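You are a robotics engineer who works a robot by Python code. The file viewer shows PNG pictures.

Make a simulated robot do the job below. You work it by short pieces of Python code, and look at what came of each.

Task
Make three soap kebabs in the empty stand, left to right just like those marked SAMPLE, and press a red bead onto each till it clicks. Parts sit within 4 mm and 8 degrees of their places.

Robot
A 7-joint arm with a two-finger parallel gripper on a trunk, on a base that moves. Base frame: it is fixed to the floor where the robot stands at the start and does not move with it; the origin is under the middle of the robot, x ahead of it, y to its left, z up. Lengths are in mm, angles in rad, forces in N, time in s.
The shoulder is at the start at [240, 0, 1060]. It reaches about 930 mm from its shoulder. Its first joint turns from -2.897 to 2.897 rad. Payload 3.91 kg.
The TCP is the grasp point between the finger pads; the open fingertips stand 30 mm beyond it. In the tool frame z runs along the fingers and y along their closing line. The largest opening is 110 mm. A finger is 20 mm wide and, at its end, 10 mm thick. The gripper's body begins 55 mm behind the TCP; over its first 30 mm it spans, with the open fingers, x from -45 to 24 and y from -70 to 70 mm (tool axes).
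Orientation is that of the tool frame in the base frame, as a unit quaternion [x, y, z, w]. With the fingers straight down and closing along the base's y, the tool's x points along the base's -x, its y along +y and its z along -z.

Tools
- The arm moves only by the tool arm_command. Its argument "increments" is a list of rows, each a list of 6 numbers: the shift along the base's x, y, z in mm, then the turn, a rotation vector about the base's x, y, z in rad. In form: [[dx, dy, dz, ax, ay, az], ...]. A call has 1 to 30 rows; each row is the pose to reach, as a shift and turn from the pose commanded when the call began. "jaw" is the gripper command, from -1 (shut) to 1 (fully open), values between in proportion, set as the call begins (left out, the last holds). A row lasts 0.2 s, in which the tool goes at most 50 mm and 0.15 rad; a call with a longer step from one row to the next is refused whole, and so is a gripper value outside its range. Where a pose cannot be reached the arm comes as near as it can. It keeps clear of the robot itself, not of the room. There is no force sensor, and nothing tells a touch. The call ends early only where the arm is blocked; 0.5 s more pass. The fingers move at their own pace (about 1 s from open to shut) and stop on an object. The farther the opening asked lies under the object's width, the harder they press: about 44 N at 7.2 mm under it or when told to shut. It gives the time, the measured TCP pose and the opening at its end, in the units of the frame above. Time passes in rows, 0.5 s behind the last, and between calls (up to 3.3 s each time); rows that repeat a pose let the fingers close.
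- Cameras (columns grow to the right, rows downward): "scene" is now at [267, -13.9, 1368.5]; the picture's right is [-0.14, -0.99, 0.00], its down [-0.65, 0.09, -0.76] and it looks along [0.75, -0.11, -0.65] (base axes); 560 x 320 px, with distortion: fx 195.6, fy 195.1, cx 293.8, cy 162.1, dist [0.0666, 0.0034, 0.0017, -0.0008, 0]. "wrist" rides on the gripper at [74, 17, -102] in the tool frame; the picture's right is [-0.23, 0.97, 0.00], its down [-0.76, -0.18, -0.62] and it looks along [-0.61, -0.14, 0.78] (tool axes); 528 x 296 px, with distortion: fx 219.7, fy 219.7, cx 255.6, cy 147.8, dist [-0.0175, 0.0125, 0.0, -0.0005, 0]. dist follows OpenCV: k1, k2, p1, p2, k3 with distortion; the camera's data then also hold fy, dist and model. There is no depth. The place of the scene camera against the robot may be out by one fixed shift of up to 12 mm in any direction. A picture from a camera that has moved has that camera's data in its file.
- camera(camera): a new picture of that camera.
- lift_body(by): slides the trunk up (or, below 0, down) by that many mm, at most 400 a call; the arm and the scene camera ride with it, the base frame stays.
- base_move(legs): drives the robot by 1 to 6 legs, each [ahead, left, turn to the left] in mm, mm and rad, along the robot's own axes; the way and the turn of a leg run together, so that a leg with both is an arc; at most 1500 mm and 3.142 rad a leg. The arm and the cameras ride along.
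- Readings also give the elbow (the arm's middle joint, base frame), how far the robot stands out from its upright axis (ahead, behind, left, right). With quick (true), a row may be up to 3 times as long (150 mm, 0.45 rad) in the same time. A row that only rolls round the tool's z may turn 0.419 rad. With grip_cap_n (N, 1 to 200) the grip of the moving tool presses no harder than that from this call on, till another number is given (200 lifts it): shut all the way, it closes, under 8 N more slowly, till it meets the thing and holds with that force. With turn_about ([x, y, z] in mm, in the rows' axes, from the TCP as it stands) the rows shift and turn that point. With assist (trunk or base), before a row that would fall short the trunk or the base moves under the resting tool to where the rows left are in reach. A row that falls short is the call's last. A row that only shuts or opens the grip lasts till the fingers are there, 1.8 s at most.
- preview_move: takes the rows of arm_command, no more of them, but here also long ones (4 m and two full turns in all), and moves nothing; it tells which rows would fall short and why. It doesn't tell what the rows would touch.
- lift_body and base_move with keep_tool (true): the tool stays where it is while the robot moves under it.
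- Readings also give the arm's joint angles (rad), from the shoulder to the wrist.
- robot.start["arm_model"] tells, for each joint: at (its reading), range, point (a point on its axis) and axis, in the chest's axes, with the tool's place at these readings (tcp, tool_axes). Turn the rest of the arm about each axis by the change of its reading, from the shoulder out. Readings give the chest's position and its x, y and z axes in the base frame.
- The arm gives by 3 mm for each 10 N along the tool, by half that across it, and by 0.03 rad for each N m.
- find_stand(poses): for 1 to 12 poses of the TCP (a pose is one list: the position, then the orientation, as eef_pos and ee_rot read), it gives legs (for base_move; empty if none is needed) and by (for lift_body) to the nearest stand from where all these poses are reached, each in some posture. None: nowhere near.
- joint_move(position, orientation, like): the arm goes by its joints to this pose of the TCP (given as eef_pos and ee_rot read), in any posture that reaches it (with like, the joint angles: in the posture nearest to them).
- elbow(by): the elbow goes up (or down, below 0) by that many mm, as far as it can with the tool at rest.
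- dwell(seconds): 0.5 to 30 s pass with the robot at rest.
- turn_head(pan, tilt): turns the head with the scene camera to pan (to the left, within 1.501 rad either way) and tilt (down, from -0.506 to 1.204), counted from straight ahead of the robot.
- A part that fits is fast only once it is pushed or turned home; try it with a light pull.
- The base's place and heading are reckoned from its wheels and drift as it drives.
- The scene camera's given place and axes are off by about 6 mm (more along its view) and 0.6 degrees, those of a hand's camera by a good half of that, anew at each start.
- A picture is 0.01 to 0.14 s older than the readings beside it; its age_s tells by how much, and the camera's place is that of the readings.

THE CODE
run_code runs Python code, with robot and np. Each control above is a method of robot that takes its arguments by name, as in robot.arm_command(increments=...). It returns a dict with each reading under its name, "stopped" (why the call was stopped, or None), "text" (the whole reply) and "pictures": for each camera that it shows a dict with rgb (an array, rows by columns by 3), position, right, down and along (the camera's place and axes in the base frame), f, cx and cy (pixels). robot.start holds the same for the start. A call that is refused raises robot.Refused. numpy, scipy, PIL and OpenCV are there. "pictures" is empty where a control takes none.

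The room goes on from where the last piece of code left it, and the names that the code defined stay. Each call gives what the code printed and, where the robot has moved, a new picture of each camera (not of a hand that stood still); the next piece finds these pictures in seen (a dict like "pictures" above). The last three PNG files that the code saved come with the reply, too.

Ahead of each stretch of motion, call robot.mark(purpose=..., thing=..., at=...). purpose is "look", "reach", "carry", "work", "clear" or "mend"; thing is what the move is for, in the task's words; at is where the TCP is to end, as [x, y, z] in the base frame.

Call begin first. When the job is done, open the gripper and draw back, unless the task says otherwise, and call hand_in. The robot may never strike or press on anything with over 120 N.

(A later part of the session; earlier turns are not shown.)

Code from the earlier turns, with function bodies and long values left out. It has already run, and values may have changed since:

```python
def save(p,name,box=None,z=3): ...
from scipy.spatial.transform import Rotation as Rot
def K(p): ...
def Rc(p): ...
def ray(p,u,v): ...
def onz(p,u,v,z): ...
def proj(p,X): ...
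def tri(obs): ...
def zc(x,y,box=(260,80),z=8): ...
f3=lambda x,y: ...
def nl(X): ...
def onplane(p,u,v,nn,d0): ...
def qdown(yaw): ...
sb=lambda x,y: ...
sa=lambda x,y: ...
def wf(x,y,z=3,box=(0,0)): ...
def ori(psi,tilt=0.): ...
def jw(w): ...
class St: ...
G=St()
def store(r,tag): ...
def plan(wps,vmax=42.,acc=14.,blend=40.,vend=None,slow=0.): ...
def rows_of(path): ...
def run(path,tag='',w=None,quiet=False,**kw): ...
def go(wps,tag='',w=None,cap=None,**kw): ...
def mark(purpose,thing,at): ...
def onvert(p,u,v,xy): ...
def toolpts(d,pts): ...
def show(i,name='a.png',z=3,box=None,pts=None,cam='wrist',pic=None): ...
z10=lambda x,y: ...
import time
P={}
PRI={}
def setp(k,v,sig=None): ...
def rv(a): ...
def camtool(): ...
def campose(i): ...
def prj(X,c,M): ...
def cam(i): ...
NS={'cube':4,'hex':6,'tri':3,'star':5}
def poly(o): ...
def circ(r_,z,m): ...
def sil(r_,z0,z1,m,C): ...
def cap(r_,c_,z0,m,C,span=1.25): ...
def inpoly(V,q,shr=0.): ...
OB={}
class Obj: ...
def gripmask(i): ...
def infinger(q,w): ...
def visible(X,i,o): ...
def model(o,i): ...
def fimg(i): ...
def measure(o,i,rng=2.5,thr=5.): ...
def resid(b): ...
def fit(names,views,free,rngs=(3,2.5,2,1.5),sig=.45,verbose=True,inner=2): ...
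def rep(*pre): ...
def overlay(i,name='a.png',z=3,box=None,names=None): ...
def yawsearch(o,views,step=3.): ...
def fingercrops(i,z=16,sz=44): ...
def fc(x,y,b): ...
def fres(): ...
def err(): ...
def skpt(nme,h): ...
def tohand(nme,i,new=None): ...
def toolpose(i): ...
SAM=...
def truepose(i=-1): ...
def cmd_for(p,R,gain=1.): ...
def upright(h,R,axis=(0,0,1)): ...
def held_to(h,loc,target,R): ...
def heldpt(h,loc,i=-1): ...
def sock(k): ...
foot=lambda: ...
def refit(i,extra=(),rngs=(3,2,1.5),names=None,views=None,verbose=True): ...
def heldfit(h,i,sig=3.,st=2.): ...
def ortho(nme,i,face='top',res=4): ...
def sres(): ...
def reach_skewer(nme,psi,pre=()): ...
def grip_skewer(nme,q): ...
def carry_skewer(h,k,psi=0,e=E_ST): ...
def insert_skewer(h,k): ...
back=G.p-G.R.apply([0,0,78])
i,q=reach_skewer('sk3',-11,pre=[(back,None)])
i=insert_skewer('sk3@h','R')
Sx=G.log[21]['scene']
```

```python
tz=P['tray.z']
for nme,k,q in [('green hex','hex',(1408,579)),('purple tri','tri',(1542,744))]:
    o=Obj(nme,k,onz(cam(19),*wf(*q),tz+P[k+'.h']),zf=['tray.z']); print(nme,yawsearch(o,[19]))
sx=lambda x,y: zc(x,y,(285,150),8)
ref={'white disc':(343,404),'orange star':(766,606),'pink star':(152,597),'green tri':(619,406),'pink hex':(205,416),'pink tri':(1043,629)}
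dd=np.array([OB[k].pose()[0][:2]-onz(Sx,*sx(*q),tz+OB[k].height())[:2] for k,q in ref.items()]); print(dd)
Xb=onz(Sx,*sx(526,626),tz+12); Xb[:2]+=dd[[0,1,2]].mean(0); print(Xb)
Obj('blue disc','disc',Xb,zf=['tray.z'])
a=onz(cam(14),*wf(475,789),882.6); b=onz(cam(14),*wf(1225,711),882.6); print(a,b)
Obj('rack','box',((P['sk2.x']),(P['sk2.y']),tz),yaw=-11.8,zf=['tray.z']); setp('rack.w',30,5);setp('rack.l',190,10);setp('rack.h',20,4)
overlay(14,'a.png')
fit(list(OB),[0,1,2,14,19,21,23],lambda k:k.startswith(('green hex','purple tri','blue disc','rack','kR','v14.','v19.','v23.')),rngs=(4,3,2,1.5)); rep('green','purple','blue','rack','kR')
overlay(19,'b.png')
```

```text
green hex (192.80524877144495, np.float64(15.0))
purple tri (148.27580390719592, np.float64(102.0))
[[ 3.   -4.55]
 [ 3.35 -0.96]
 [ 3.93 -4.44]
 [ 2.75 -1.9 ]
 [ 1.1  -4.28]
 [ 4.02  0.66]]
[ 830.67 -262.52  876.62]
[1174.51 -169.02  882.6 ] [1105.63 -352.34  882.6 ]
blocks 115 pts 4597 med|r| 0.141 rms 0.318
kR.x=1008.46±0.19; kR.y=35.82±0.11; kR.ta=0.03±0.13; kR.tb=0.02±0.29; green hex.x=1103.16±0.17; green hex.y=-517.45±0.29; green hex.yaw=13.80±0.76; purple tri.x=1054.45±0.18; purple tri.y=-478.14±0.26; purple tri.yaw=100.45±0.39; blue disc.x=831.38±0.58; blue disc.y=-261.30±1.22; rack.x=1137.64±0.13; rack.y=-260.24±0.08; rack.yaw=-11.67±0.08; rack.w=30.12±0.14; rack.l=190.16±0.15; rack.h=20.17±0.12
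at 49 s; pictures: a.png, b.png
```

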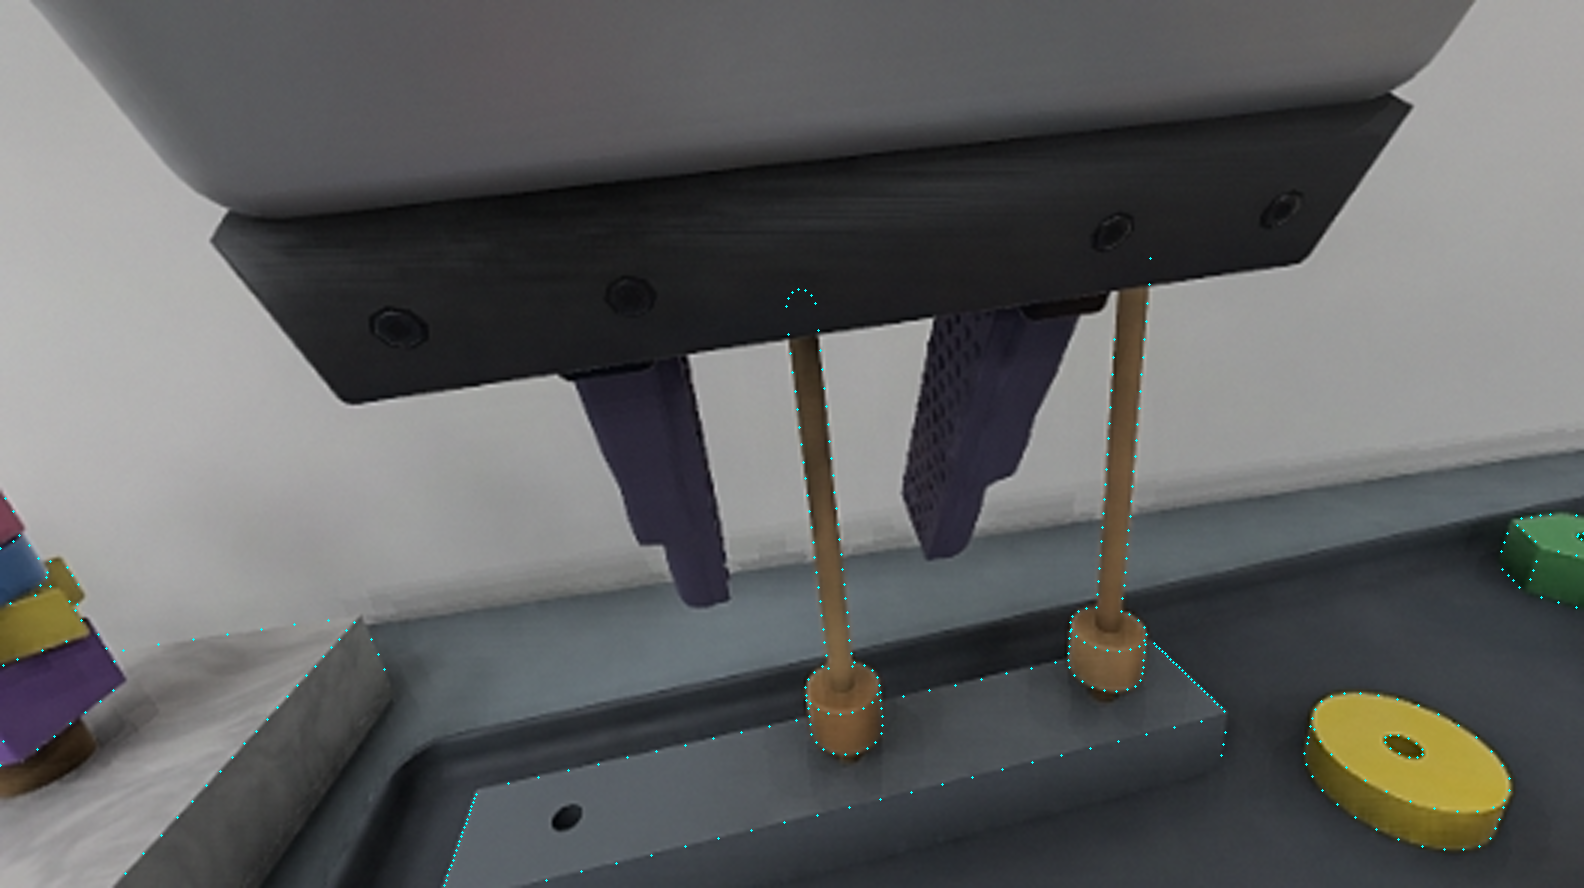

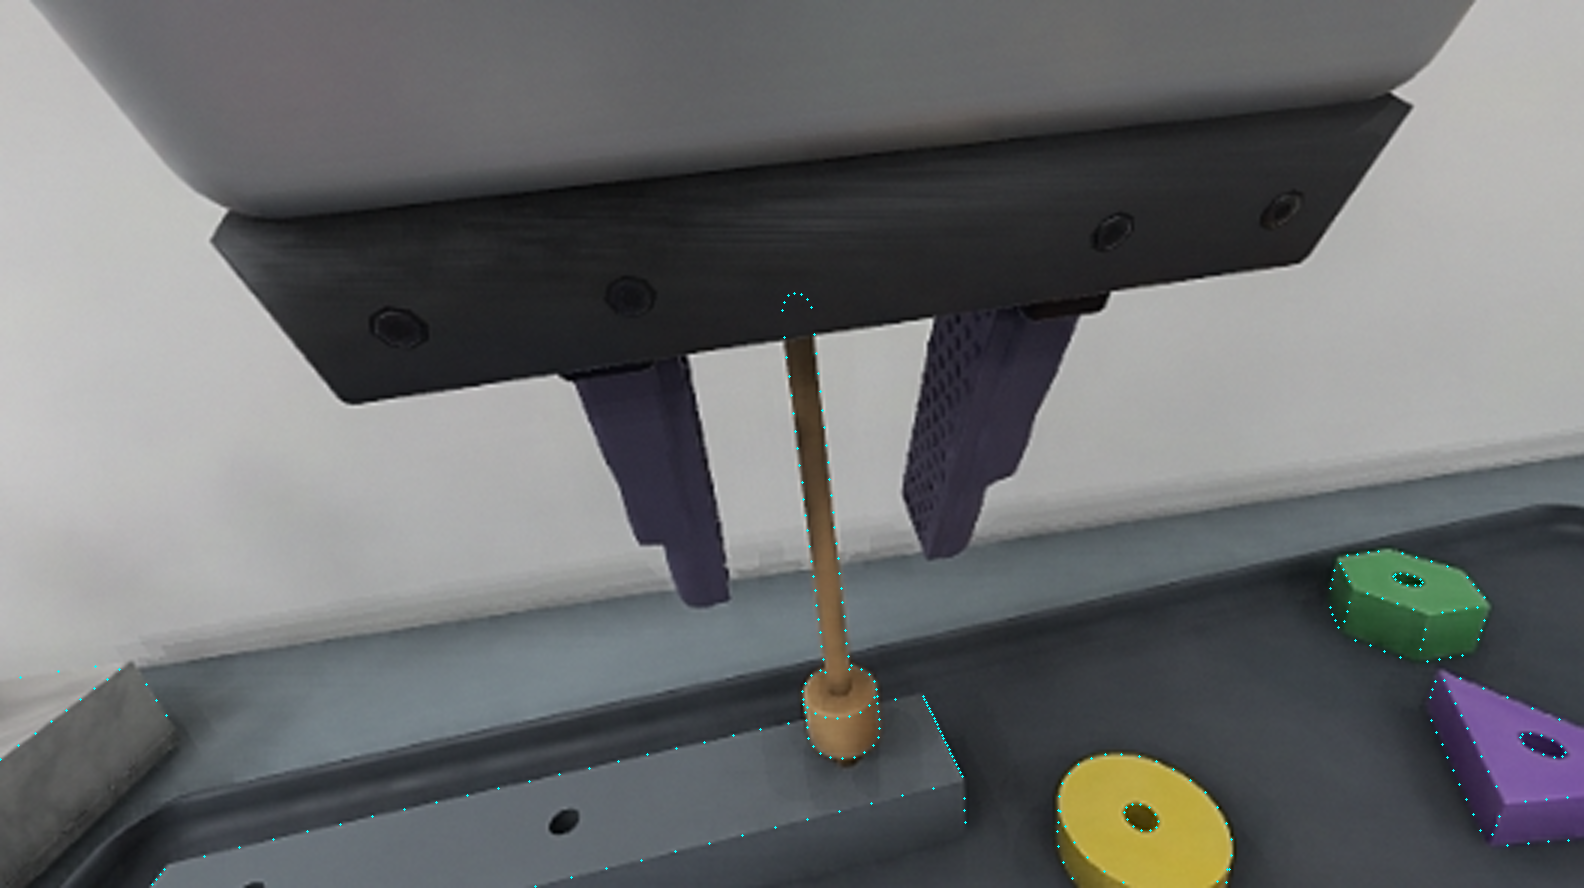

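```python
TRAY=np.array([onz(cam(0),*wf(192,803),872),onz(cam(0),*wf(1013,550),872),onz(cam(19),*wf(1575,512),872),onz(cam(2),*wf(672,700),872)])[:,:2]; print(TRAY)
GOAL={'L':SAM['R'],'M':SAM['M'],'R':SAM['L']}
OFF={'cube':45,'hex':0,'tri':30,'star':36}
HN={'cube':22,'disc':12,'hex':18,'tri':14,'star':14}
def goalyaw(nme): return P[f'S {nme}.yaw']+180+P['stand.yaw']-P['sstand.yaw']
def outline(o,step=1.):
    p,R=o.pose()
    if o.kind in('disc','bead'): V=circ(P[o.kind+'.R'],0,48)[0][:,:2]
    else: V=poly(o)
    Q=np.vstack([np.linspace(a,b,max(2,int(np.linalg.norm(b-a)/step))) for a,b in zip(V,np.roll(V,-1,0))]); return Q@R[:2,:2].T+p[:2]
def ontray(): return [o for o in OB.values() if o.zf==['tray.z'] and o.views[1]>9000]
def grasp_geom(o,psi):
    a=np.radians(psi); hx=np.array([np.cos(a),np.sin(a)]); hy=np.array([-hx[1],hx[0]]); p=o.pose()[0][:2]
    q=outline(o,.3)-p; m=np.abs(q@hx)<=10; y=(q@hy)[m]; return p+hy*(y.max()+y.min())/2, y.max()-y.min(), hx,hy
def clearance(o,psi,extra=16):
    c,wd,hx,hy=grasp_geom(o,psi); hw=(wd+extra)/2
    Q=np.vstack([outline(b) for b in ontray() if b is not o]+[np.linspace(a,b,300) for a,b in zip(TRAY,np.roll(TRAY,-1,0))])-c
    dx=np.maximum(np.abs(Q@hx)-11,0); dy=np.maximum(np.abs(Q@hy)-hw-12,0); return np.hypot(dx,dy).min()
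def options(nme,k):
    o=OB[nme]; kd=o.kind; lo={'L':10,'M':0,'R':-10}[k]; out=[]
    if kd in NS:
        st={'cube':90,'hex':60,'tri':60,'star':36}[kd]; c0=P[nme+'.yaw']+{'cube':45,'hex':30,'tri':0,'star':0}[kd]-90
        ps=[c0+j*st for j in range(-8,8)]
    else: ps=np.arange(-40,100,10.)
    for p1 in ps:
        if not -48<=p1<=100: continue
        if kd in NS:
            per=360/NS[kd]; p2=lo+(p1+goalyaw(nme)-P[nme+'.yaw']-lo)%per
        else: p2=max(p1,lo+10)
        out.append((round(p1,1),round(p2,1),round(clearance(o,p1),1),round(grasp_geom(o,p1)[1],1)))
    return out
for k in 'LMR':
    for lv,nme in enumerate(GOAL[k]):
        kd=nme.split()[1]
        if kd in NS:
            per=360/NS[kd]; dv=(P[f'S {nme}.yaw']-P['sstand.yaw']-25*lv-OFF[kd]+per/2)%per-per/2
        else: dv=0
        print(k,nme,round(dv,1),[tuple(float(v) for v in t) for t in options(nme,k)])
for b in 'ABC': print(b,[(float(t[0]),float(t[2])) for t in options('bead'+b,'M')])
```

```text
[[ 826.45  -70.01]
 [ 731.16 -549.98]
 [1107.09 -628.18]
 [1211.27 -144.66]]
L purple cube -0.1 [(2.9, 75.1, 7.8, 27.5), (92.9, 75.1, 17.5, 27.5)]
L yellow star -0.1 [(-36.8, 64.2, 24.2, 42.4), (-0.8, 28.2, 24.1, 42.4), (35.2, 64.2, 9.3, 42.4), (71.2, 28.2, 1.5, 42.4)]
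L blue disc 0 [(-40.0, 20.0, 14.2, 35.7), (-30.0, 20.0, 19.5, 35.6), (-20.0, 20.0, 19.9, 35.7), (-10.0, 20.0, 15.2, 35.7), (0.0, 20.0, 12.7, 35.6), (10.0, 20.0, 13.4, 35.7), (20.0, 20.0, 13.1, 35.7), (30.0, 30.0, 8.9, 35.6), (40.0, 40.0, 5.7, 35.7), (50.0, 50.0, 3.6, 35.7), (60.0, 60.0, 2.8, 35.6), (70.0, 70.0, 3.0, 35.7), (80.0, 80.0, 4.0, 35.7), (90.0, 90.0, 2.9, 35.6)]
L pink hex 0.5 [(-17.2, 60.7, 8.5, 32.5), (42.8, 60.7, 16.2, 32.5)]
L green tri 0.3 [(-27.7, 85.5, 35.3, 38.3), (32.3, 25.5, 27.9, 38.3), (92.3, 85.5, 33.1, 38.3)]
M green hex -0.4 [(-46.2, 44.8, 0.0, 32.5), (13.8, 44.8, 1.4, 32.5), (73.8, 44.8, 0.0, 32.5)]
M pink tri 0.2 [(-10.4, 10.5, 30.9, 38.3), (49.6, 70.5, 10.1, 38.3)]
M orange cube 0.1 [(-14.4, 35.4, 5.8, 27.5), (75.6, 35.4, 8.6, 27.5)]
M yellow disc 0 [(-40.0, 10.0, 1.7, 35.7), (-30.0, 10.0, 2.1, 35.6), (-20.0, 10.0, 1.3, 35.7), (-10.0, 10.0, 3.9, 35.7), (0.0, 10.0, 10.1, 35.6), (10.0, 10.0, 15.7, 35.7), (20.0, 20.0, 20.5, 35.7), (30.0, 30.0, 17.4, 35.6), (40.0, 40.0, 11.2, 35.7), (50.0, 50.0, 7.6, 35.7), (60.0, 60.0, 7.1, 35.6), (70.0, 70.0, 7.7, 35.7), (80.0, 80.0, 7.9, 35.7), (90.0, 90.0, 7.1, 35.6)]
M blue star 0.1 [(-13.2, 67.3, 0.0, 42.4), (22.8, 31.3, 1.0, 42.4), (58.8, 67.3, 21.7, 42.4), (94.8, 31.3, 26.0, 42.4)]
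R orange disc 0 [(-40.0, 0.0, 21.9, 35.7), (-30.0, 0.0, 22.8, 35.6), (-20.0, 0.0, 23.1, 35.7), (-10.0, 0.0, 23.9, 35.7), (0.0, 0.0, 22.9, 35.6), (10.0, 10.0, 20.3, 35.7), (20.0, 20.0, 16.6, 35.7), (30.0, 30.0, 16.4, 35.6), (40.0, 40.0, 17.5, 35.7), (50.0, 50.0, 15.8, 35.7), (60.0, 60.0, 9.4, 35.6), (70.0, 70.0, 5.9, 35.7), (80.0, 80.0, 7.2, 35.7), (90.0, 90.0, 7.4, 35.6)]
R blue cube 0.2 [(39.5, 10.4, 21.6, 27.5)]
R purple tri -0.1 [(10.5, 35.1, 17.0, 38.3), (70.5, 95.1, 0.0, 38.3)]
R pink star 1.1 [(-33.5, 7.3, 2.2, 42.4), (2.5, 43.3, 0.0, 42.4), (38.5, 7.3, 8.4, 42.4), (74.5, 43.3, 6.9, 42.4)]
R yellow hex -0.2 [(1.2, 25.0, 21.8, 32.5), (61.2, 25.0, 31.9, 32.5)]
A [(-40.0, 14.9), (-30.0, 16.8), (-20.0, 19.3), (-10.0, 16.6), (0.0, 16.4), (10.0, 17.9), (20.0, 18.1), (30.0, 16.9), (40.0, 16.3), (50.0, 18.2), (60.0, 21.0), (70.0, 19.0), (80.0, 16.0), (90.0, 14.6)]
B [(-40.0, 0.0), (-30.0, 0.0), (-20.0, 0.0), (-10.0, 0.0), (0.0, 0.0), (10.0, 0.0), (20.0, 0.0), (30.0, 2.9), (40.0, 6.5), (50.0, 9.5), (60.0, 11.9), (70.0, 13.7), (80.0, 14.6), (90.0, 14.8)]
C [(-40.0, 0.0), (-30.0, 0.0), (-20.0, 0.0), (-10.0, 0.0), (0.0, 0.0), (10.0, 0.0), (20.0, 0.0), (30.0, 0.0), (40.0, 0.0), (50.0, 0.0), (60.0, 0.0), (70.0, 0.0), (80.0, 0.0), (90.0, 0.0)]
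at 49 s; pictures: none, as the robot has not moved
```

```python
G.stack={'L':[], 'M':[], 'R':[]}; G.top={k:P['kz'] for k in 'LMR'}; G.safe=1005.5
def tipz(): return P['kz']+P['sk.L']
def tip(k): return skpt('k'+k,P['sk.L'])
def slerp2(Ra,Rb,f): return Rot.from_rotvec((Rb*Ra.inv()).as_rotvec()*f)*Ra
def efollow(m=3):
    return np.mean([toolpose(j)[0]-G.log[j]['cp'] for j in G.free[-m:]],0) if G.free else np.array([.8,-1.,-.6])
G.free=[]; G.eT=np.array([1.2,-1.2,-.7]); G.eS=np.array([.8,-1.3,-.6])
def grasp_pose(nme,psi,lift,tilt=0.):
    """fingertip centre `lift` mm above the tray"""
    o=OB[nme]; c,wd,hx,hy=grasp_geom(o,psi); R=ori(psi,tilt); zc_=P['tray.z']+lift
    hmid=(lift+ (o.height() if o.kind!='bead' else 14))/2-lift
    ft=np.r_[c+hx*np.tan(np.radians(tilt))*hmid,zc_]
    return ft-R.apply([0,0,30]),R,wd
def reach(nme,psi,lift,tilt=0.,first=None,extra=16,preview=True,thing=None):
    g,R,wd=grasp_pose(nme,psi,lift,tilt); g=g-G.eT
    up=np.array([G.p[0],G.p[1],max(G.safe+30+16,G.p[2]+15)]) if first is None else first
    dv=g[:2]-up[:2]; D=np.linalg.norm(dv); u=dv/D
    s_out=max(60,(sock('R')[:2]-up[:2])@u+85); s_out=min(s_out,D*.75)
    w2=np.r_[up[:2]+u*s_out,up[2]]; w3=g+[0,0,55]
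    wps=[(up,None),(w2,slerp2(G.R,R,s_out/D)),(w3,R),(g,R)]
    path=plan(wps,blend=[14,60,30],vend=12,slow=18,vmax=46,acc=16)
    if preview:
        pv=robot.preview_move(increments=rows_of(path[:30]))
        if 'every row' not in pv['text']: print(pv['text']); return None
    mark("reach",thing or nme+" soap",g)
    w=max(wd+extra,G.lastw+8)
    i=run(path,'at '+nme,w=w)
    refit(i,rngs=(5,3,2)); refit(i,[nme+'.'],rngs=(2.5,1.5),verbose=False)
    g2,R2,_=grasp_pose(nme,psi,lift,tilt); tp,tR=truepose(); G.eT=.5*G.eT+.5*(tp-G.p)
    G.corr=g2-tp; print('grasp off by',G.corr,'yaw',round(P[nme+'.yaw'],1),'true-cmd',tp-G.p)
    return i
def grip(nme,cap=20):
    o=OB[nme]; i0=len(G.log)-1; p0=o.pose()[0]; y0=P[nme+'.yaw']
    i=run([(G.p+G.corr,G.R)],'grip '+nme,w=0,grip_cap_n=cap)
    o.views[1]=i0
    t=Obj(nme+'#',o.kind,p0,y0,views=(i,9999),zf=['tray.z'])
    refit(i,[nme+'#'],rngs=(4,2.5,1.5)); print('moved',t.pose()[0]-p0,round(P[nme+'#.yaw']-y0,1))
    h=tohand(nme+'#',i,nme+'@h'); G.lastw=G.log[i]['w']; print('held',h.pose()[0]); return i
def place_R(h,nme,psi2,tilt=0.):
    R=upright(h,ori(psi2,tilt)); kd=OB[h].kind
    if kd in NS:
        M=R.as_matrix()@OB[h].pose()[1]; y=np.degrees(np.arctan2(M[1,0],M[0,0])); per=360/NS[kd]
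        d=(goalyaw(nme)-y+per/2)%per-per/2; R=Rot.from_euler('z',d,degrees=True)*R; print('heading',round(psi2+d,1))
    return R
def heldyaw(h,i=-1):
    M=OB[h].wpose(i%len(G.log))[1]; return np.degrees(np.arctan2(M[1,0],M[0,0]))
def yawerr(y,nme):
    kd=nme.split()[-1]
    if kd not in NS: return 0.
    per=360/NS[kd]; return (y-goalyaw(nme)+per/2)%per-per/2
def carry(nme,k,psi2,tilt=0.,hover=6,thing=None):
    h=nme+'@h'; R=place_R(h,nme,psi2,tilt); t=held_to(h,(0,0,0),tip(k)+[0,0,hover],R)-G.eS
    zt=t[2]-hover+(G.safe-tipz())+20; w1=G.p+[0,0,55]; w3=np.array([t[0],t[1],zt])
    dv=w3[:2]-w1[:2]; D=np.linalg.norm(dv); u=dv/D
    s_in=np.clip((sock('R')[:2]-w1[:2])@u-95,D*.25,D-60); w2=np.r_[w1[:2]+u*s_in,zt]
    path=plan([(w1,None),(w2,slerp2(G.R,R,s_in/D)),(w3,R),(t,R)],blend=[30,60,12],vmax=46,acc=16,vend=8,slow=6)
    pv=robot.preview_move(increments=rows_of(path[:30]))
    if 'every row' not in pv['text']: print(pv['text']); return None
    mark("carry",thing or nme+" soap",t+[0,0,G.top[k]-tipz()-hover])
    i=run(path,'hover '+nme)
    p0=OB[h].pose()[0]
    refit(i,[h],rngs=(5,3,2,1.5)); G.eS=.5*G.eS+.5*(truepose()[0]-G.p)
    print('slip',OB[h].pose()[0]-p0,'hole - tip',heldpt(h,(0,0,0))-tip(k),'axis',OB[h].wpose(i)[1][:2,2]*57.3,'yaw err',round(yawerr(heldyaw(h),nme),1),'true-cmd',truepose()[0]-G.p)
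    return i
G.lastw=6
i=reach('purple cube',2.9,12.5,first=G.p-G.R.apply([0,0,85]))
overlay(i,'a.png')
```

```text
[24] at purple cube t=52.4 p=[1032.1, -261.1, 906.8] err=[ 1.8 -2.4 -1. ] aerr=[-0.11, -0.0, -0.04] w=43.9 q=[-0.639, 1.489, 1.609, 1.555, 1.653, 1.529, 1.88] elbow=[874.8, 64.5, 1128.6] trunk=[-675.0, 7.0]
blocks 10 pts 418 med|r| 0.281 rms 0.434
grasp off by [0.5  0.16 1.44] yaw 47.1 true-cmd [ 0.95 -1.43 -2.14]
at 52 s; pictures: scene, wrist, a.png
```

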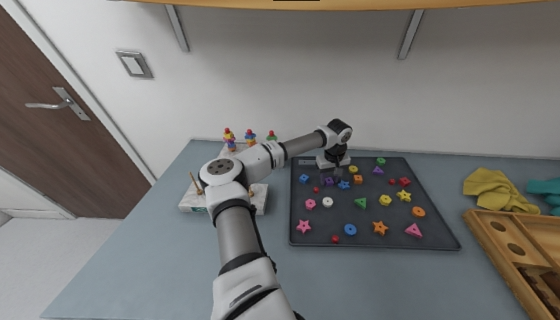

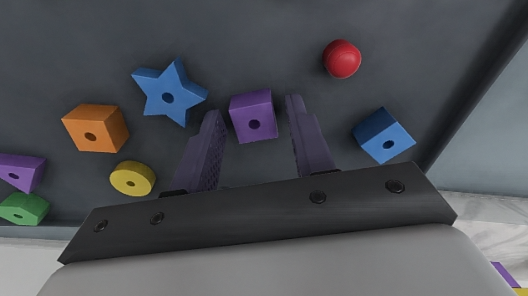

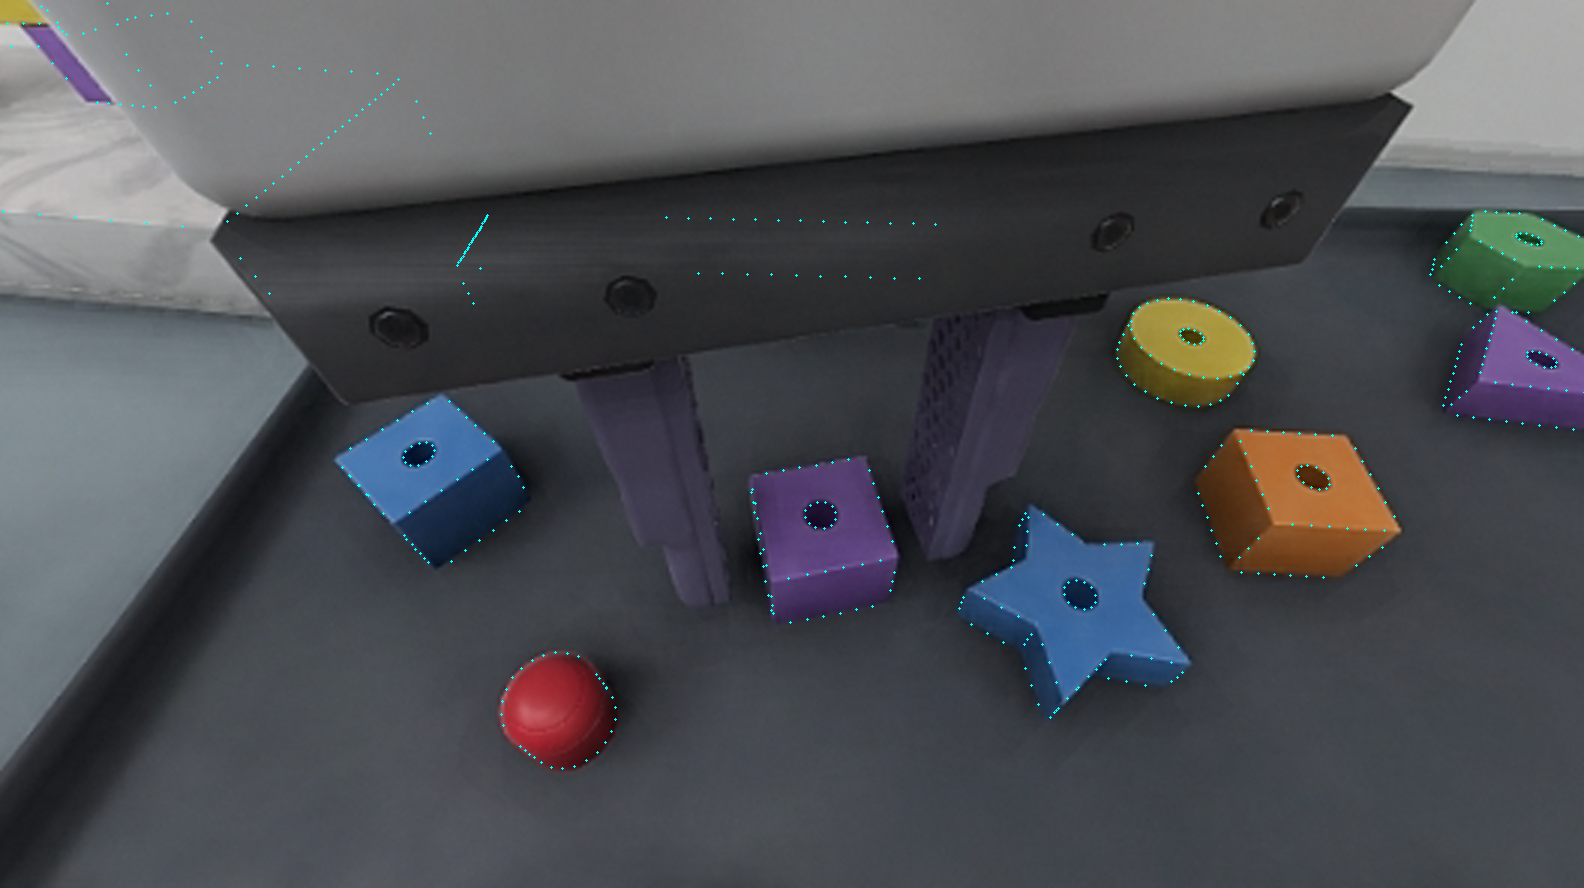

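```python
t0=time.time()
fit(list(OB),[0,1,2,3,5,6,13,14,16,19,21,23,24],lambda k:True,rngs=(2.5,1.5))
rep('he.','tray','table','kz','kL','kM','kR','cube','disc','hex','star.','tri','hole','sk.','v24','samp','st.'); print(time.time()-t0)
g2,R2,_=grasp_pose('purple cube',2.9,12.5); G.corr=g2-truepose()[0]; print(G.corr)
```

```text
blocks 210 pts 7751 med|r| 0.138 rms 0.317
tray.z=864.97±0.39; cube.R=19.54±0.05; cube.h=22.00±0.09; hole.r=3.61±0.04; he.x=76.76±0.26; he.y=19.84±0.19; he.z=-104.84±0.42; he.a=-0.39±0.06; he.b=-0.15±0.05; he.c=-0.40±0.04; he.f=219.77±0.21; he.cx=255.34±0.16; he.cy=147.57±0.22; he.gap=1.15±0.16; he.fw=9.86±0.11; he.fz=29.90±0.34; v24.x=-0.20±0.25; v24.y=0.44±0.22; v24.z=-0.40±0.25; v24.a=-0.03±0.05; v24.b=0.00±0.08; v24.c=0.04±0.05; star.R=24.61±0.07; star.r=13.30±0.09; star.h=13.82±0.09; hex.R=18.76±0.05; hex.h=17.98±0.09; tri.R=25.54±0.07; tri.h=14.00±0.10; disc.R=17.86±0.04; disc.h=11.99±0.08; sk.r=2.90±0.02; sk.L=94.86±0.22; sk.tip=4.27±0.67; sk.cr=8.89±0.03; sk.ch=12.58±0.09; sk.low=29.25±0.75; sk.ltip=5.18±2.10; samp.z=911.95±0.39; table.z=863.05±1.61; st.z=897.29±0.42; kL.x=1053.48±0.36; kL.y=209.35±0.31; kz=910.45±0.37; kL.ta=0.04±0.17; kL.tb=-0.08±0.22; kM.x=1030.90±0.31; kM.y=122.56±0.24; kM.ta=-0.12±0.20; kM.tb=0.13±0.41; kR.x=1008.39±0.30; kR.y=35.74±0.23; kR.ta=0.03±0.13; kR.tb=-0.00±0.29
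20.86100482940674
[0.45 0.18 1.59]
at 52 s; pictures: none, as the robot has not moved
```

```python
i=grip('purple cube')
overlay(i,'b.png',z=8,box=(210,120,340,230))
i=carry('purple cube','L',75)
overlay(i,'a.png')
```

```text
[25] grip purple cube t=53.6 p=[1033.2, -260.4, 907.9] err=[ 2.5 -1.9 -1.5] aerr=[-0.23, -0.01, -0.04] w=28.0 q=[-0.639, 1.491, 1.606, 1.557, 1.649, 1.531, 1.88] elbow=[870.8, 65.1, 1128.1] trunk=[-675.0, 7.0]
blocks 10 pts 421 med|r| 0.195 rms 0.346
moved [0.12 0.14 0.  ] -1.3
held [-0.51  0.2  42.71]
heading 76.8
[26] hover purple cube t=57.1 p=[1053.3, 208.8, 1053.0] err=[ 0.8 -1.3 -1.6] aerr=[0.43, 0.18, 0.15] w=27.3 q=[-1.433, 1.705, 1.464, 1.443, 1.456, 1.693, 1.485] elbow=[704.2, 287.6, 1208.8] trunk=[-675.0, 7.0]
blocks 8 pts 241 med|r| 0.192 rms 0.321
slip [-0.2   0.09  0.05] hole - tip [-0.85  0.8   5.84] axis [-0.15 -0.71] yaw err 0.7 true-cmd [ 0.09 -1.02 -0.72]
at 57 s; pictures: scene, wrist, b.png, a.png
```

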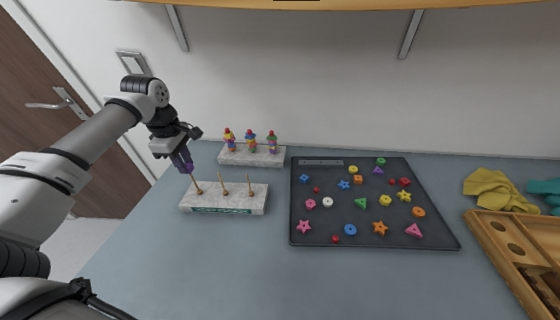

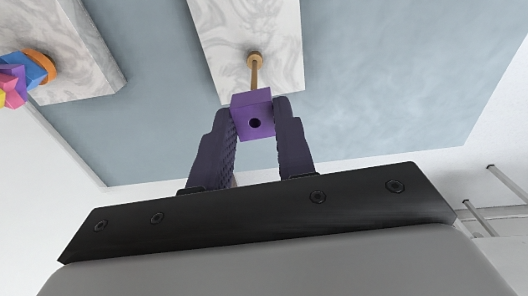

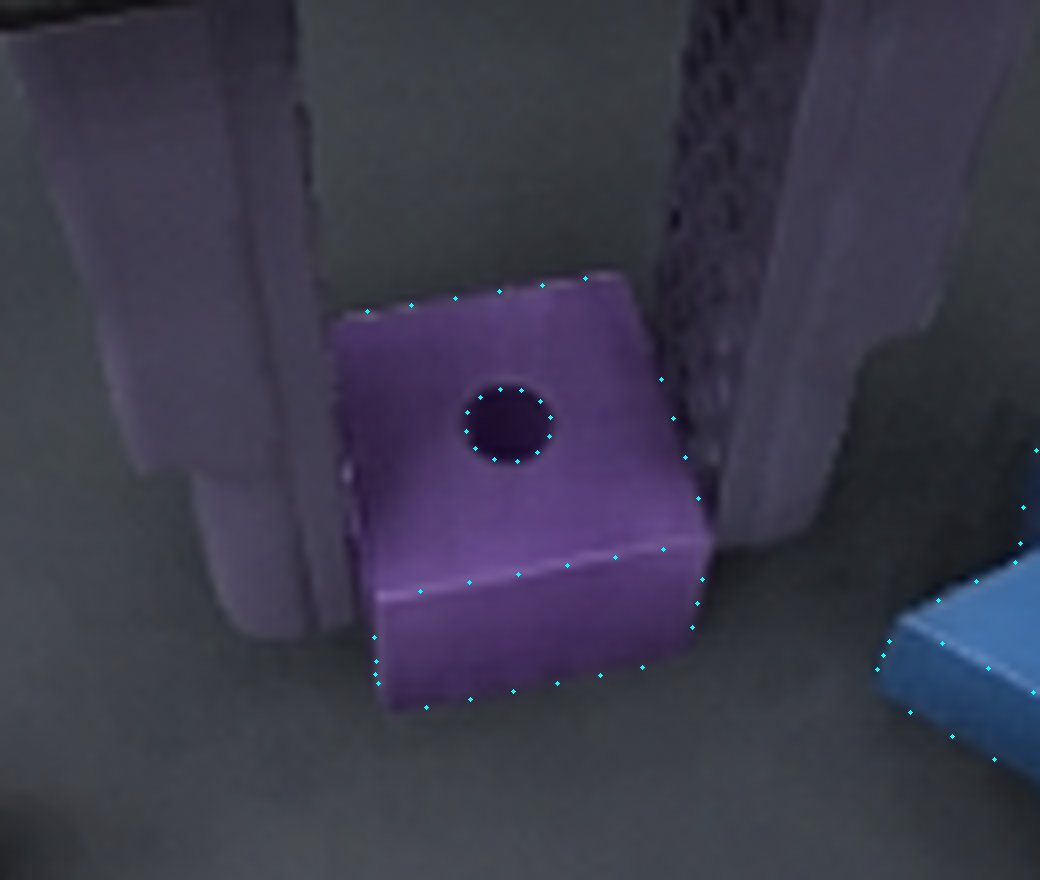

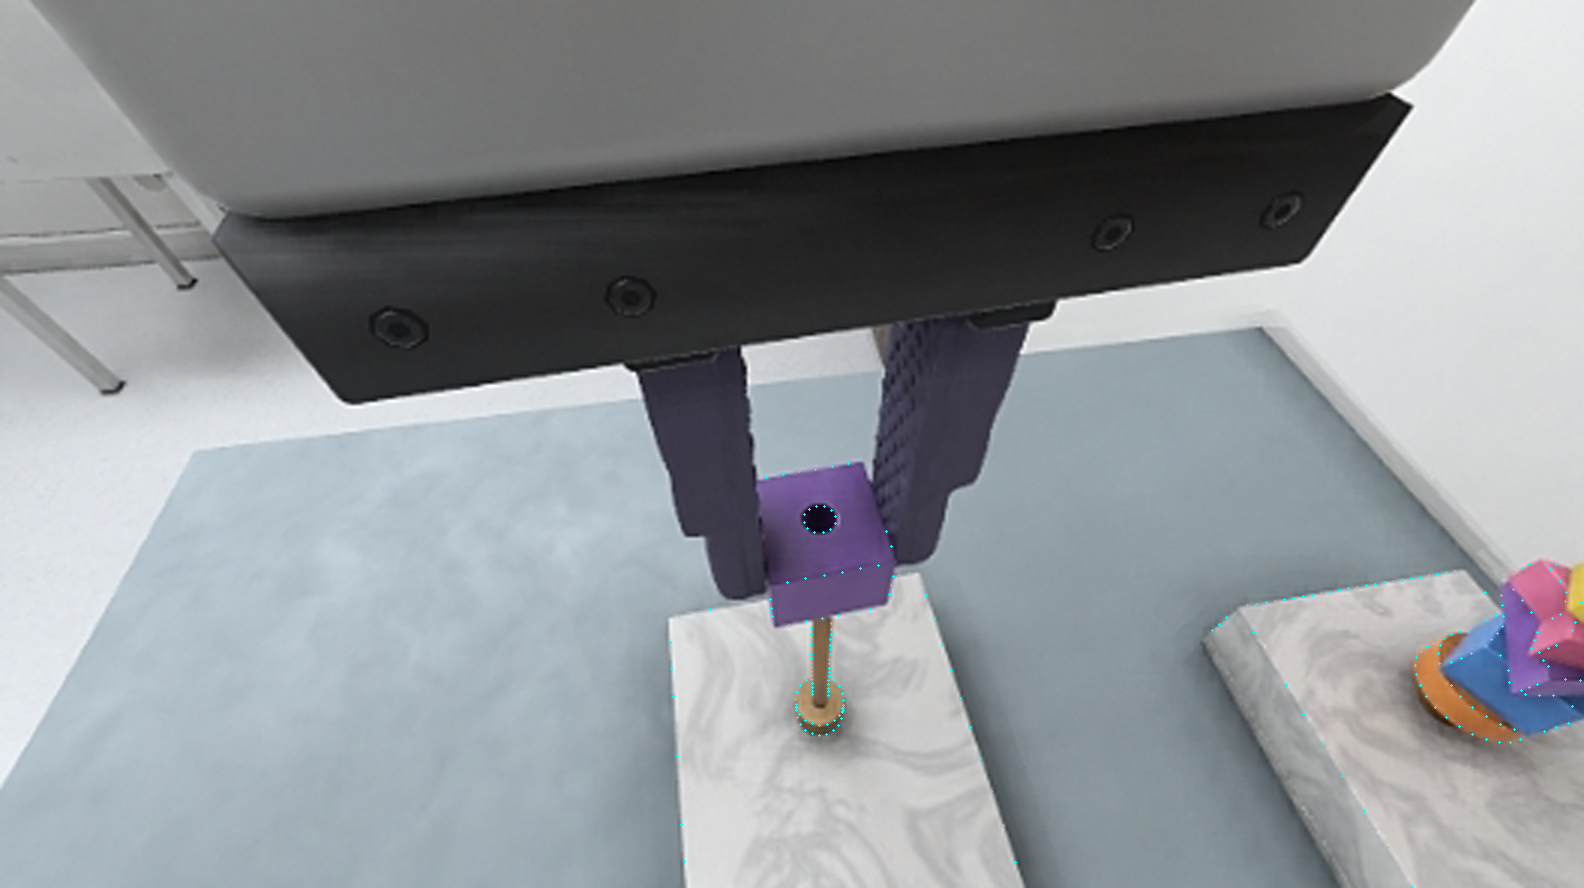

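```python
print([nl(onz(cam(26),*wf(*q),0)) for q in [(112,390),(188,286)]])
mark("look","kebabs marked SAMPLE",G.p)
r=robot.turn_head(pan=1.5,tilt=0.3)
p=r['pictures'].get('scene') or robot.camera(camera='scene')['pictures']['scene']
Sleft=p; save(p,'a.png',z=3)
```

```text
[array([-524.12, 1806.73,    0.  ]), array([-512.14, 2217.66,    0.  ])]
at 59 s; pictures: scene, wrist, a.png
```

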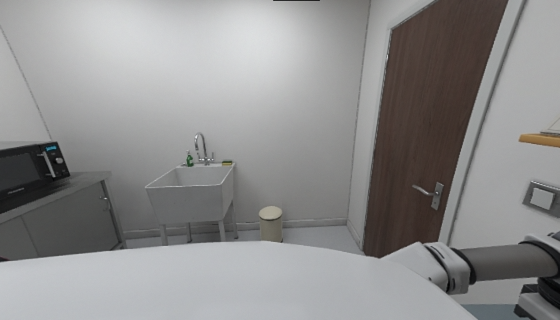

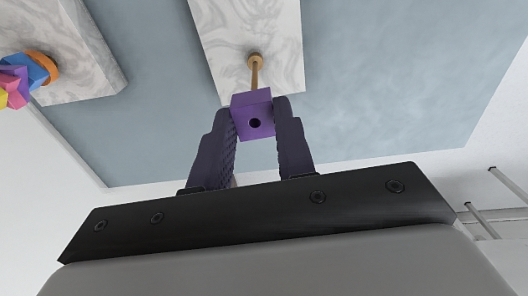

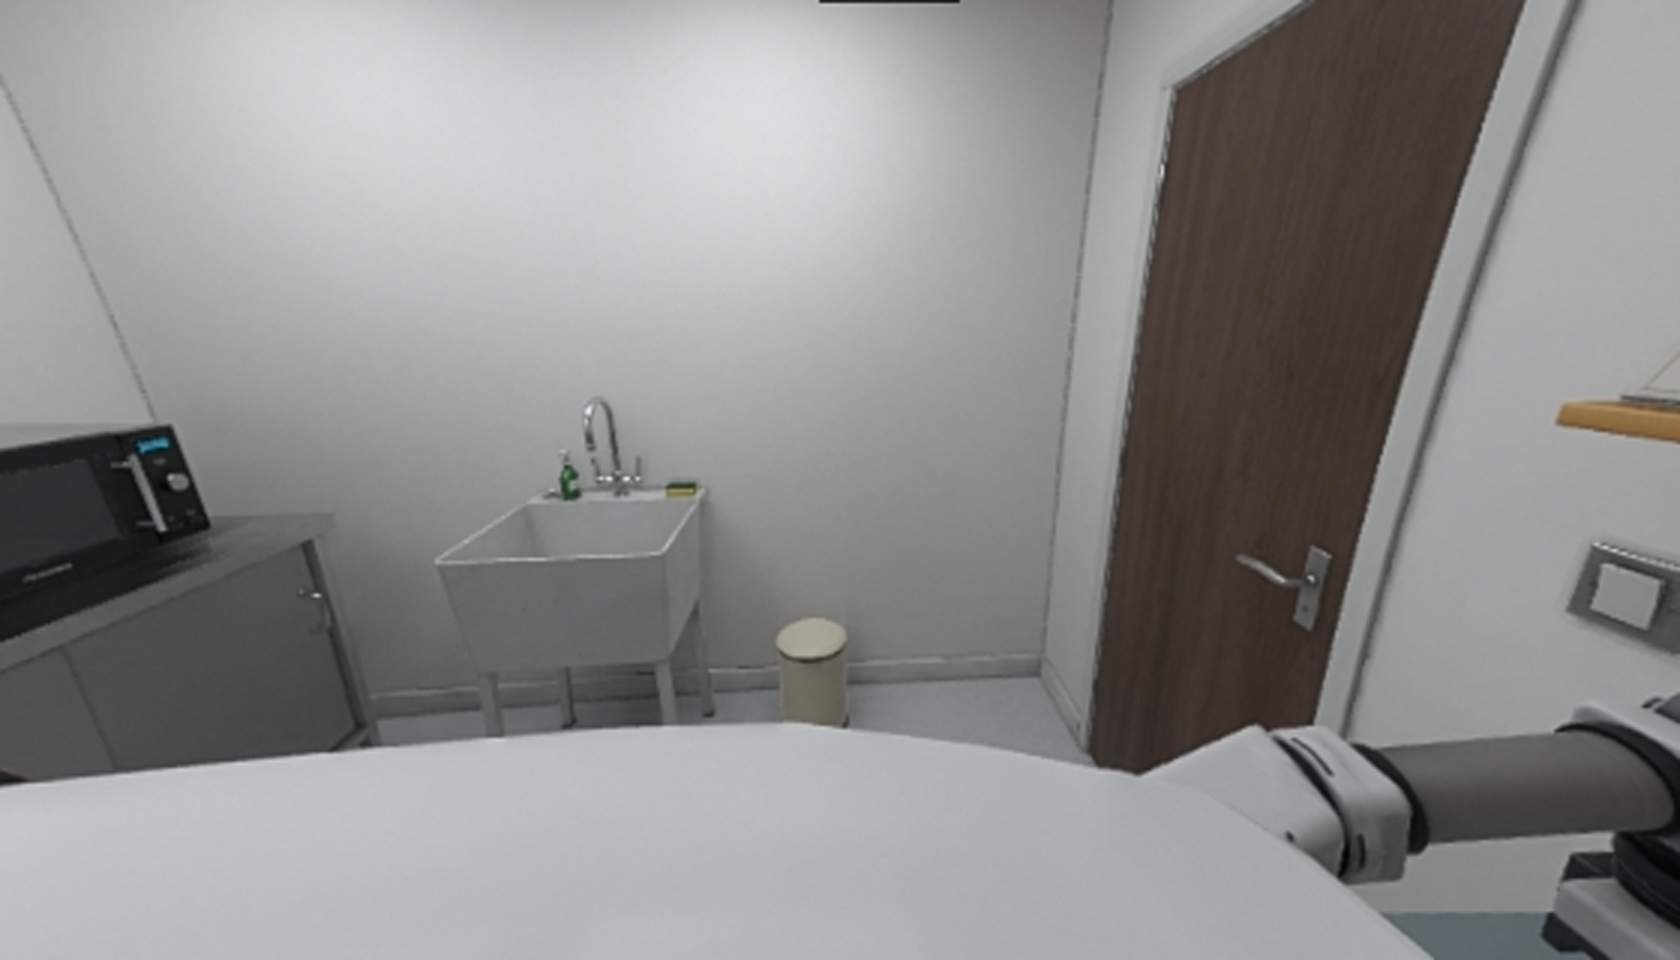

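```python
mark("carry","purple cube soap",G.p+[0,0,-97])
r=robot.turn_head(pan=0.1,tilt=0.8)
def lower_cmd(nme,k,zbot):
    """commands: lined up over the tip, and with the part's underside at zbot"""
    h=nme+'@h'; tp,tR=truepose(); R=upright(h,tR)
    if OB[h].kind in NS:
        M=R.as_matrix()@OB[h].pose()[1]; R=Rot.from_euler('z',-yawerr(np.degrees(np.arctan2(M[1,0],M[0,0])),nme),degrees=True)*R
    z0=heldpt(h,(0,0,0))[2]; T=tip(k)
    a=cmd_for(held_to(h,(0,0,0),[T[0],T[1],min(z0,max(z0-2,T[2]+2))],R),R); b=cmd_for(held_to(h,(0,0,0),[*skpt('k'+k,zbot-P['kz'])[:2],zbot],R),R)
    return a,b
a,b=lower_cmd('purple cube','L',tipz()-24)
i=go([a,b],'thread purple cube',vmax=8,acc=5,blend=1.5)
refit(i,['purple cube@h']); h='purple cube@h'; print(OB[h].pose()[0],'hole - tip',heldpt(h,(0,0,0))-tip('L'),'true-cmd',truepose()[0]-G.p)
overlay(i,'a.png',z=7,box=(200,110,350,260))
```

```text
[27] thread purple cube t=62.4 p=[1054.2, 208.6, 1023.8] err=[ 0.7 -1.2 -1. ] aerr=[-0.0, -0.0, 0.07] w=27.3 q=[-1.436, 1.662, 1.492, 1.45, 1.478, 1.655, 1.497] elbow=[699.3, 287.4, 1194.2] trunk=[-675.0, 7.0]
blocks 6 pts 189 med|r| 0.183 rms 0.296
[-0.73  0.28 42.78] hole - tip [  0.38   0.27 -24.17] true-cmd [ 0.33 -0.49 -0.86]
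at 62 s; pictures: scene, wrist, a.png
```

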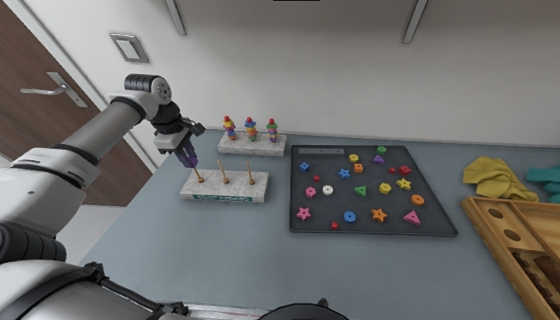

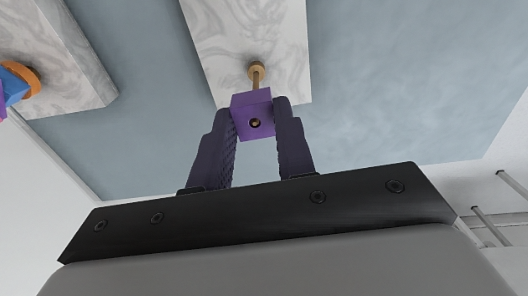

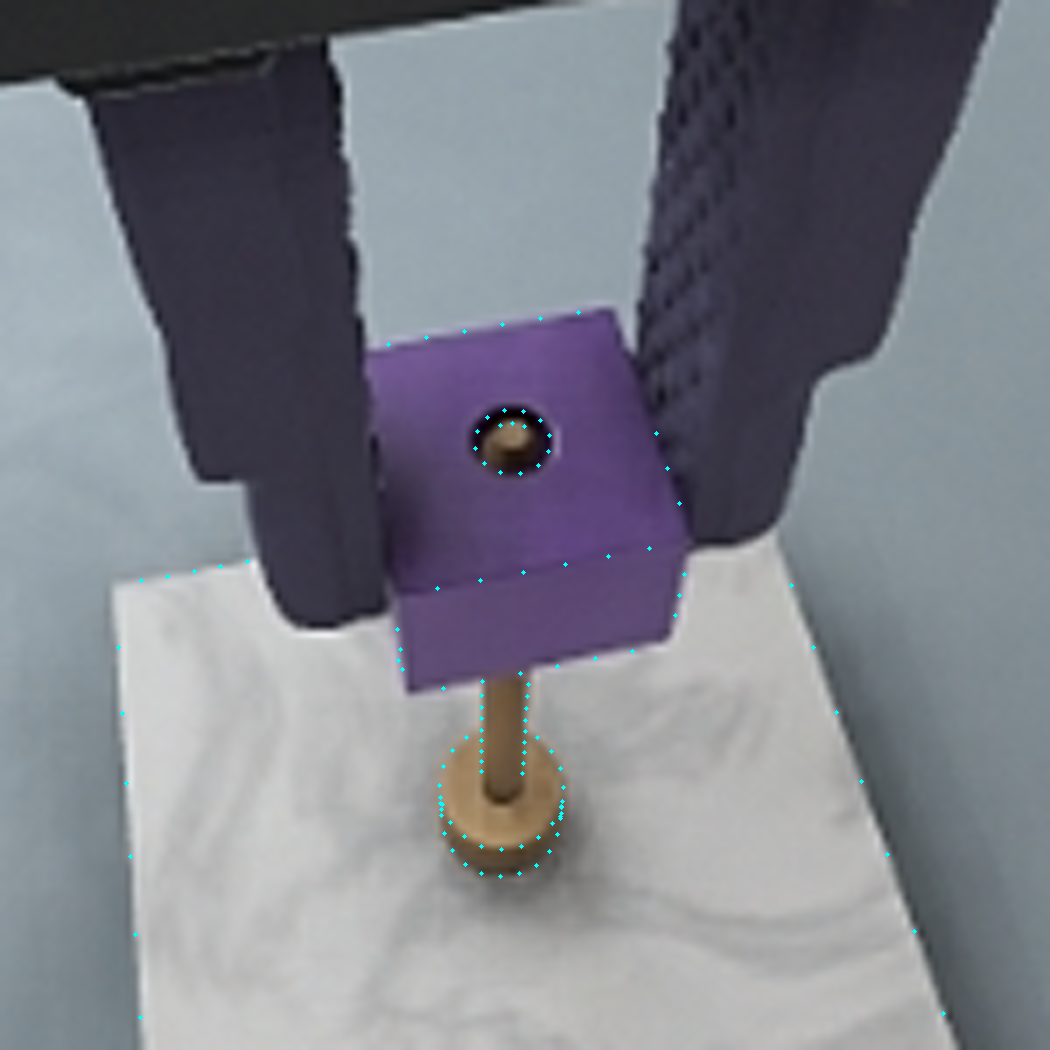

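```python
def lower(nme,k,start=True):
    h=nme+'@h'; tp,tR=truepose(); hp=heldpt(h,(0,0,0))
    # lowest underside that keeps the tip 3.5 mm off the palm
    zt=tR.inv().apply([0,0,1.])[2]; Lmax=(-51.5-OB[h].pose()[0][2])/zt
    zb=max(G.top[k]+0.4,tipz()-Lmax); print('underside to',round(zb,1),'gap',round(zb-G.top[k],1))
    a,b=lower_cmd(nme,k,zb)
    if start:
        m=(a[0]+(b[0]-a[0])*min(.5,12/np.linalg.norm(b[0]-a[0])),a[1])
        path=plan([a,m],vmax=6,acc=50,blend=1.)
        p0,R0_=G.p,G.R; G.p,G.R=m
        path=path+plan([b],vmax=20,acc=12,vend=5,slow=3); G.p,G.R=p0,R0_
    else: path=plan([b],vmax=20,acc=12,vend=5,slow=3)
    i=run(path,'lower '+nme)
    refit(i,rngs=(3,2,1.5)); hp=heldpt(h,(0,0,0)); e=truepose()[0]-G.p
    b_=measure(OB[h],i,2.); print('underside at',hp-[*tip(k)[:2],0],'true-cmd',e,'held resid',np.median(np.abs(resid(b_))).round(2))
    return i,abs(hp[2]-zb)<2.0 and np.median(np.abs(resid(b_)))<.6
def release(nme,k):
    h=nme+'@h'; kd=OB[h].kind; y=heldyaw(h)
    mark("clear",nme+" soap",G.p)
    i=run([(G.p,G.R)],'open '+nme,w=G.lastw+12); OB[h].views[1]=i-1
    K_=Obj('K '+nme,kd,(*tip(k)[:2],G.top[k]),y,views=(i,9999),hole=True)
    for a,s_ in zip('xyz',(.7,.7,.6)): PRI[f'K {nme}.{a}']=(P[f'K {nme}.{a}'],s_)
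    refit(i,['K '+nme],rngs=(4,2.5,1.5)); p=K_.pose()[0]
    print('rests at',p-[*tip(k)[:2],0],'expected z',round(G.top[k],1),'yaw err',round(yawerr(P[f'K {nme}.yaw'],nme),1))
    G.stack[k].append(nme); G.top[k]+=HN[kd]; return i
G.top={k:P['kz'] for k in 'LMR'}
i,ok=lower('purple cube','L',start=False)
if ok: i=release('purple cube','L')
overlay(i,'a.png')
```

```text
underside to 911.0 gap 0.6
[28] lower purple cube t=63.9 p=[1053.7, 208.3, 953.9] err=[ 0.3 -0.9 -0.8] aerr=[0.02, -0.24, -0.07] w=27.3 q=[-1.44, 1.578, 1.578, 1.473, 1.56, 1.564, 1.497] elbow=[700.7, 291.8, 1159.6] trunk=[-675.0, 7.0]
blocks 4 pts 104 med|r| 0.136 rms 0.268
underside at [  0.74   0.26 911.39] true-cmd [ 0.78 -0.27 -0.49] held resid 0.22
[29] open purple cube t=64.7 p=[1053.6, 208.3, 954.0] err=[ 0.2 -0.9 -0.7] aerr=[0.02, -0.24, -0.07] w=40.3 q=[-1.44, 1.578, 1.578, 1.473, 1.56, 1.564, 1.496] elbow=[700.7, 291.8, 1159.6] trunk=[-675.0, 7.0]
blocks 4 pts 121 med|r| 0.143 rms 0.311
rests at [  0.71   0.42 910.71] expected z 910.5 yaw err 0.4
at 65 s; pictures: scene, wrist, a.png
```

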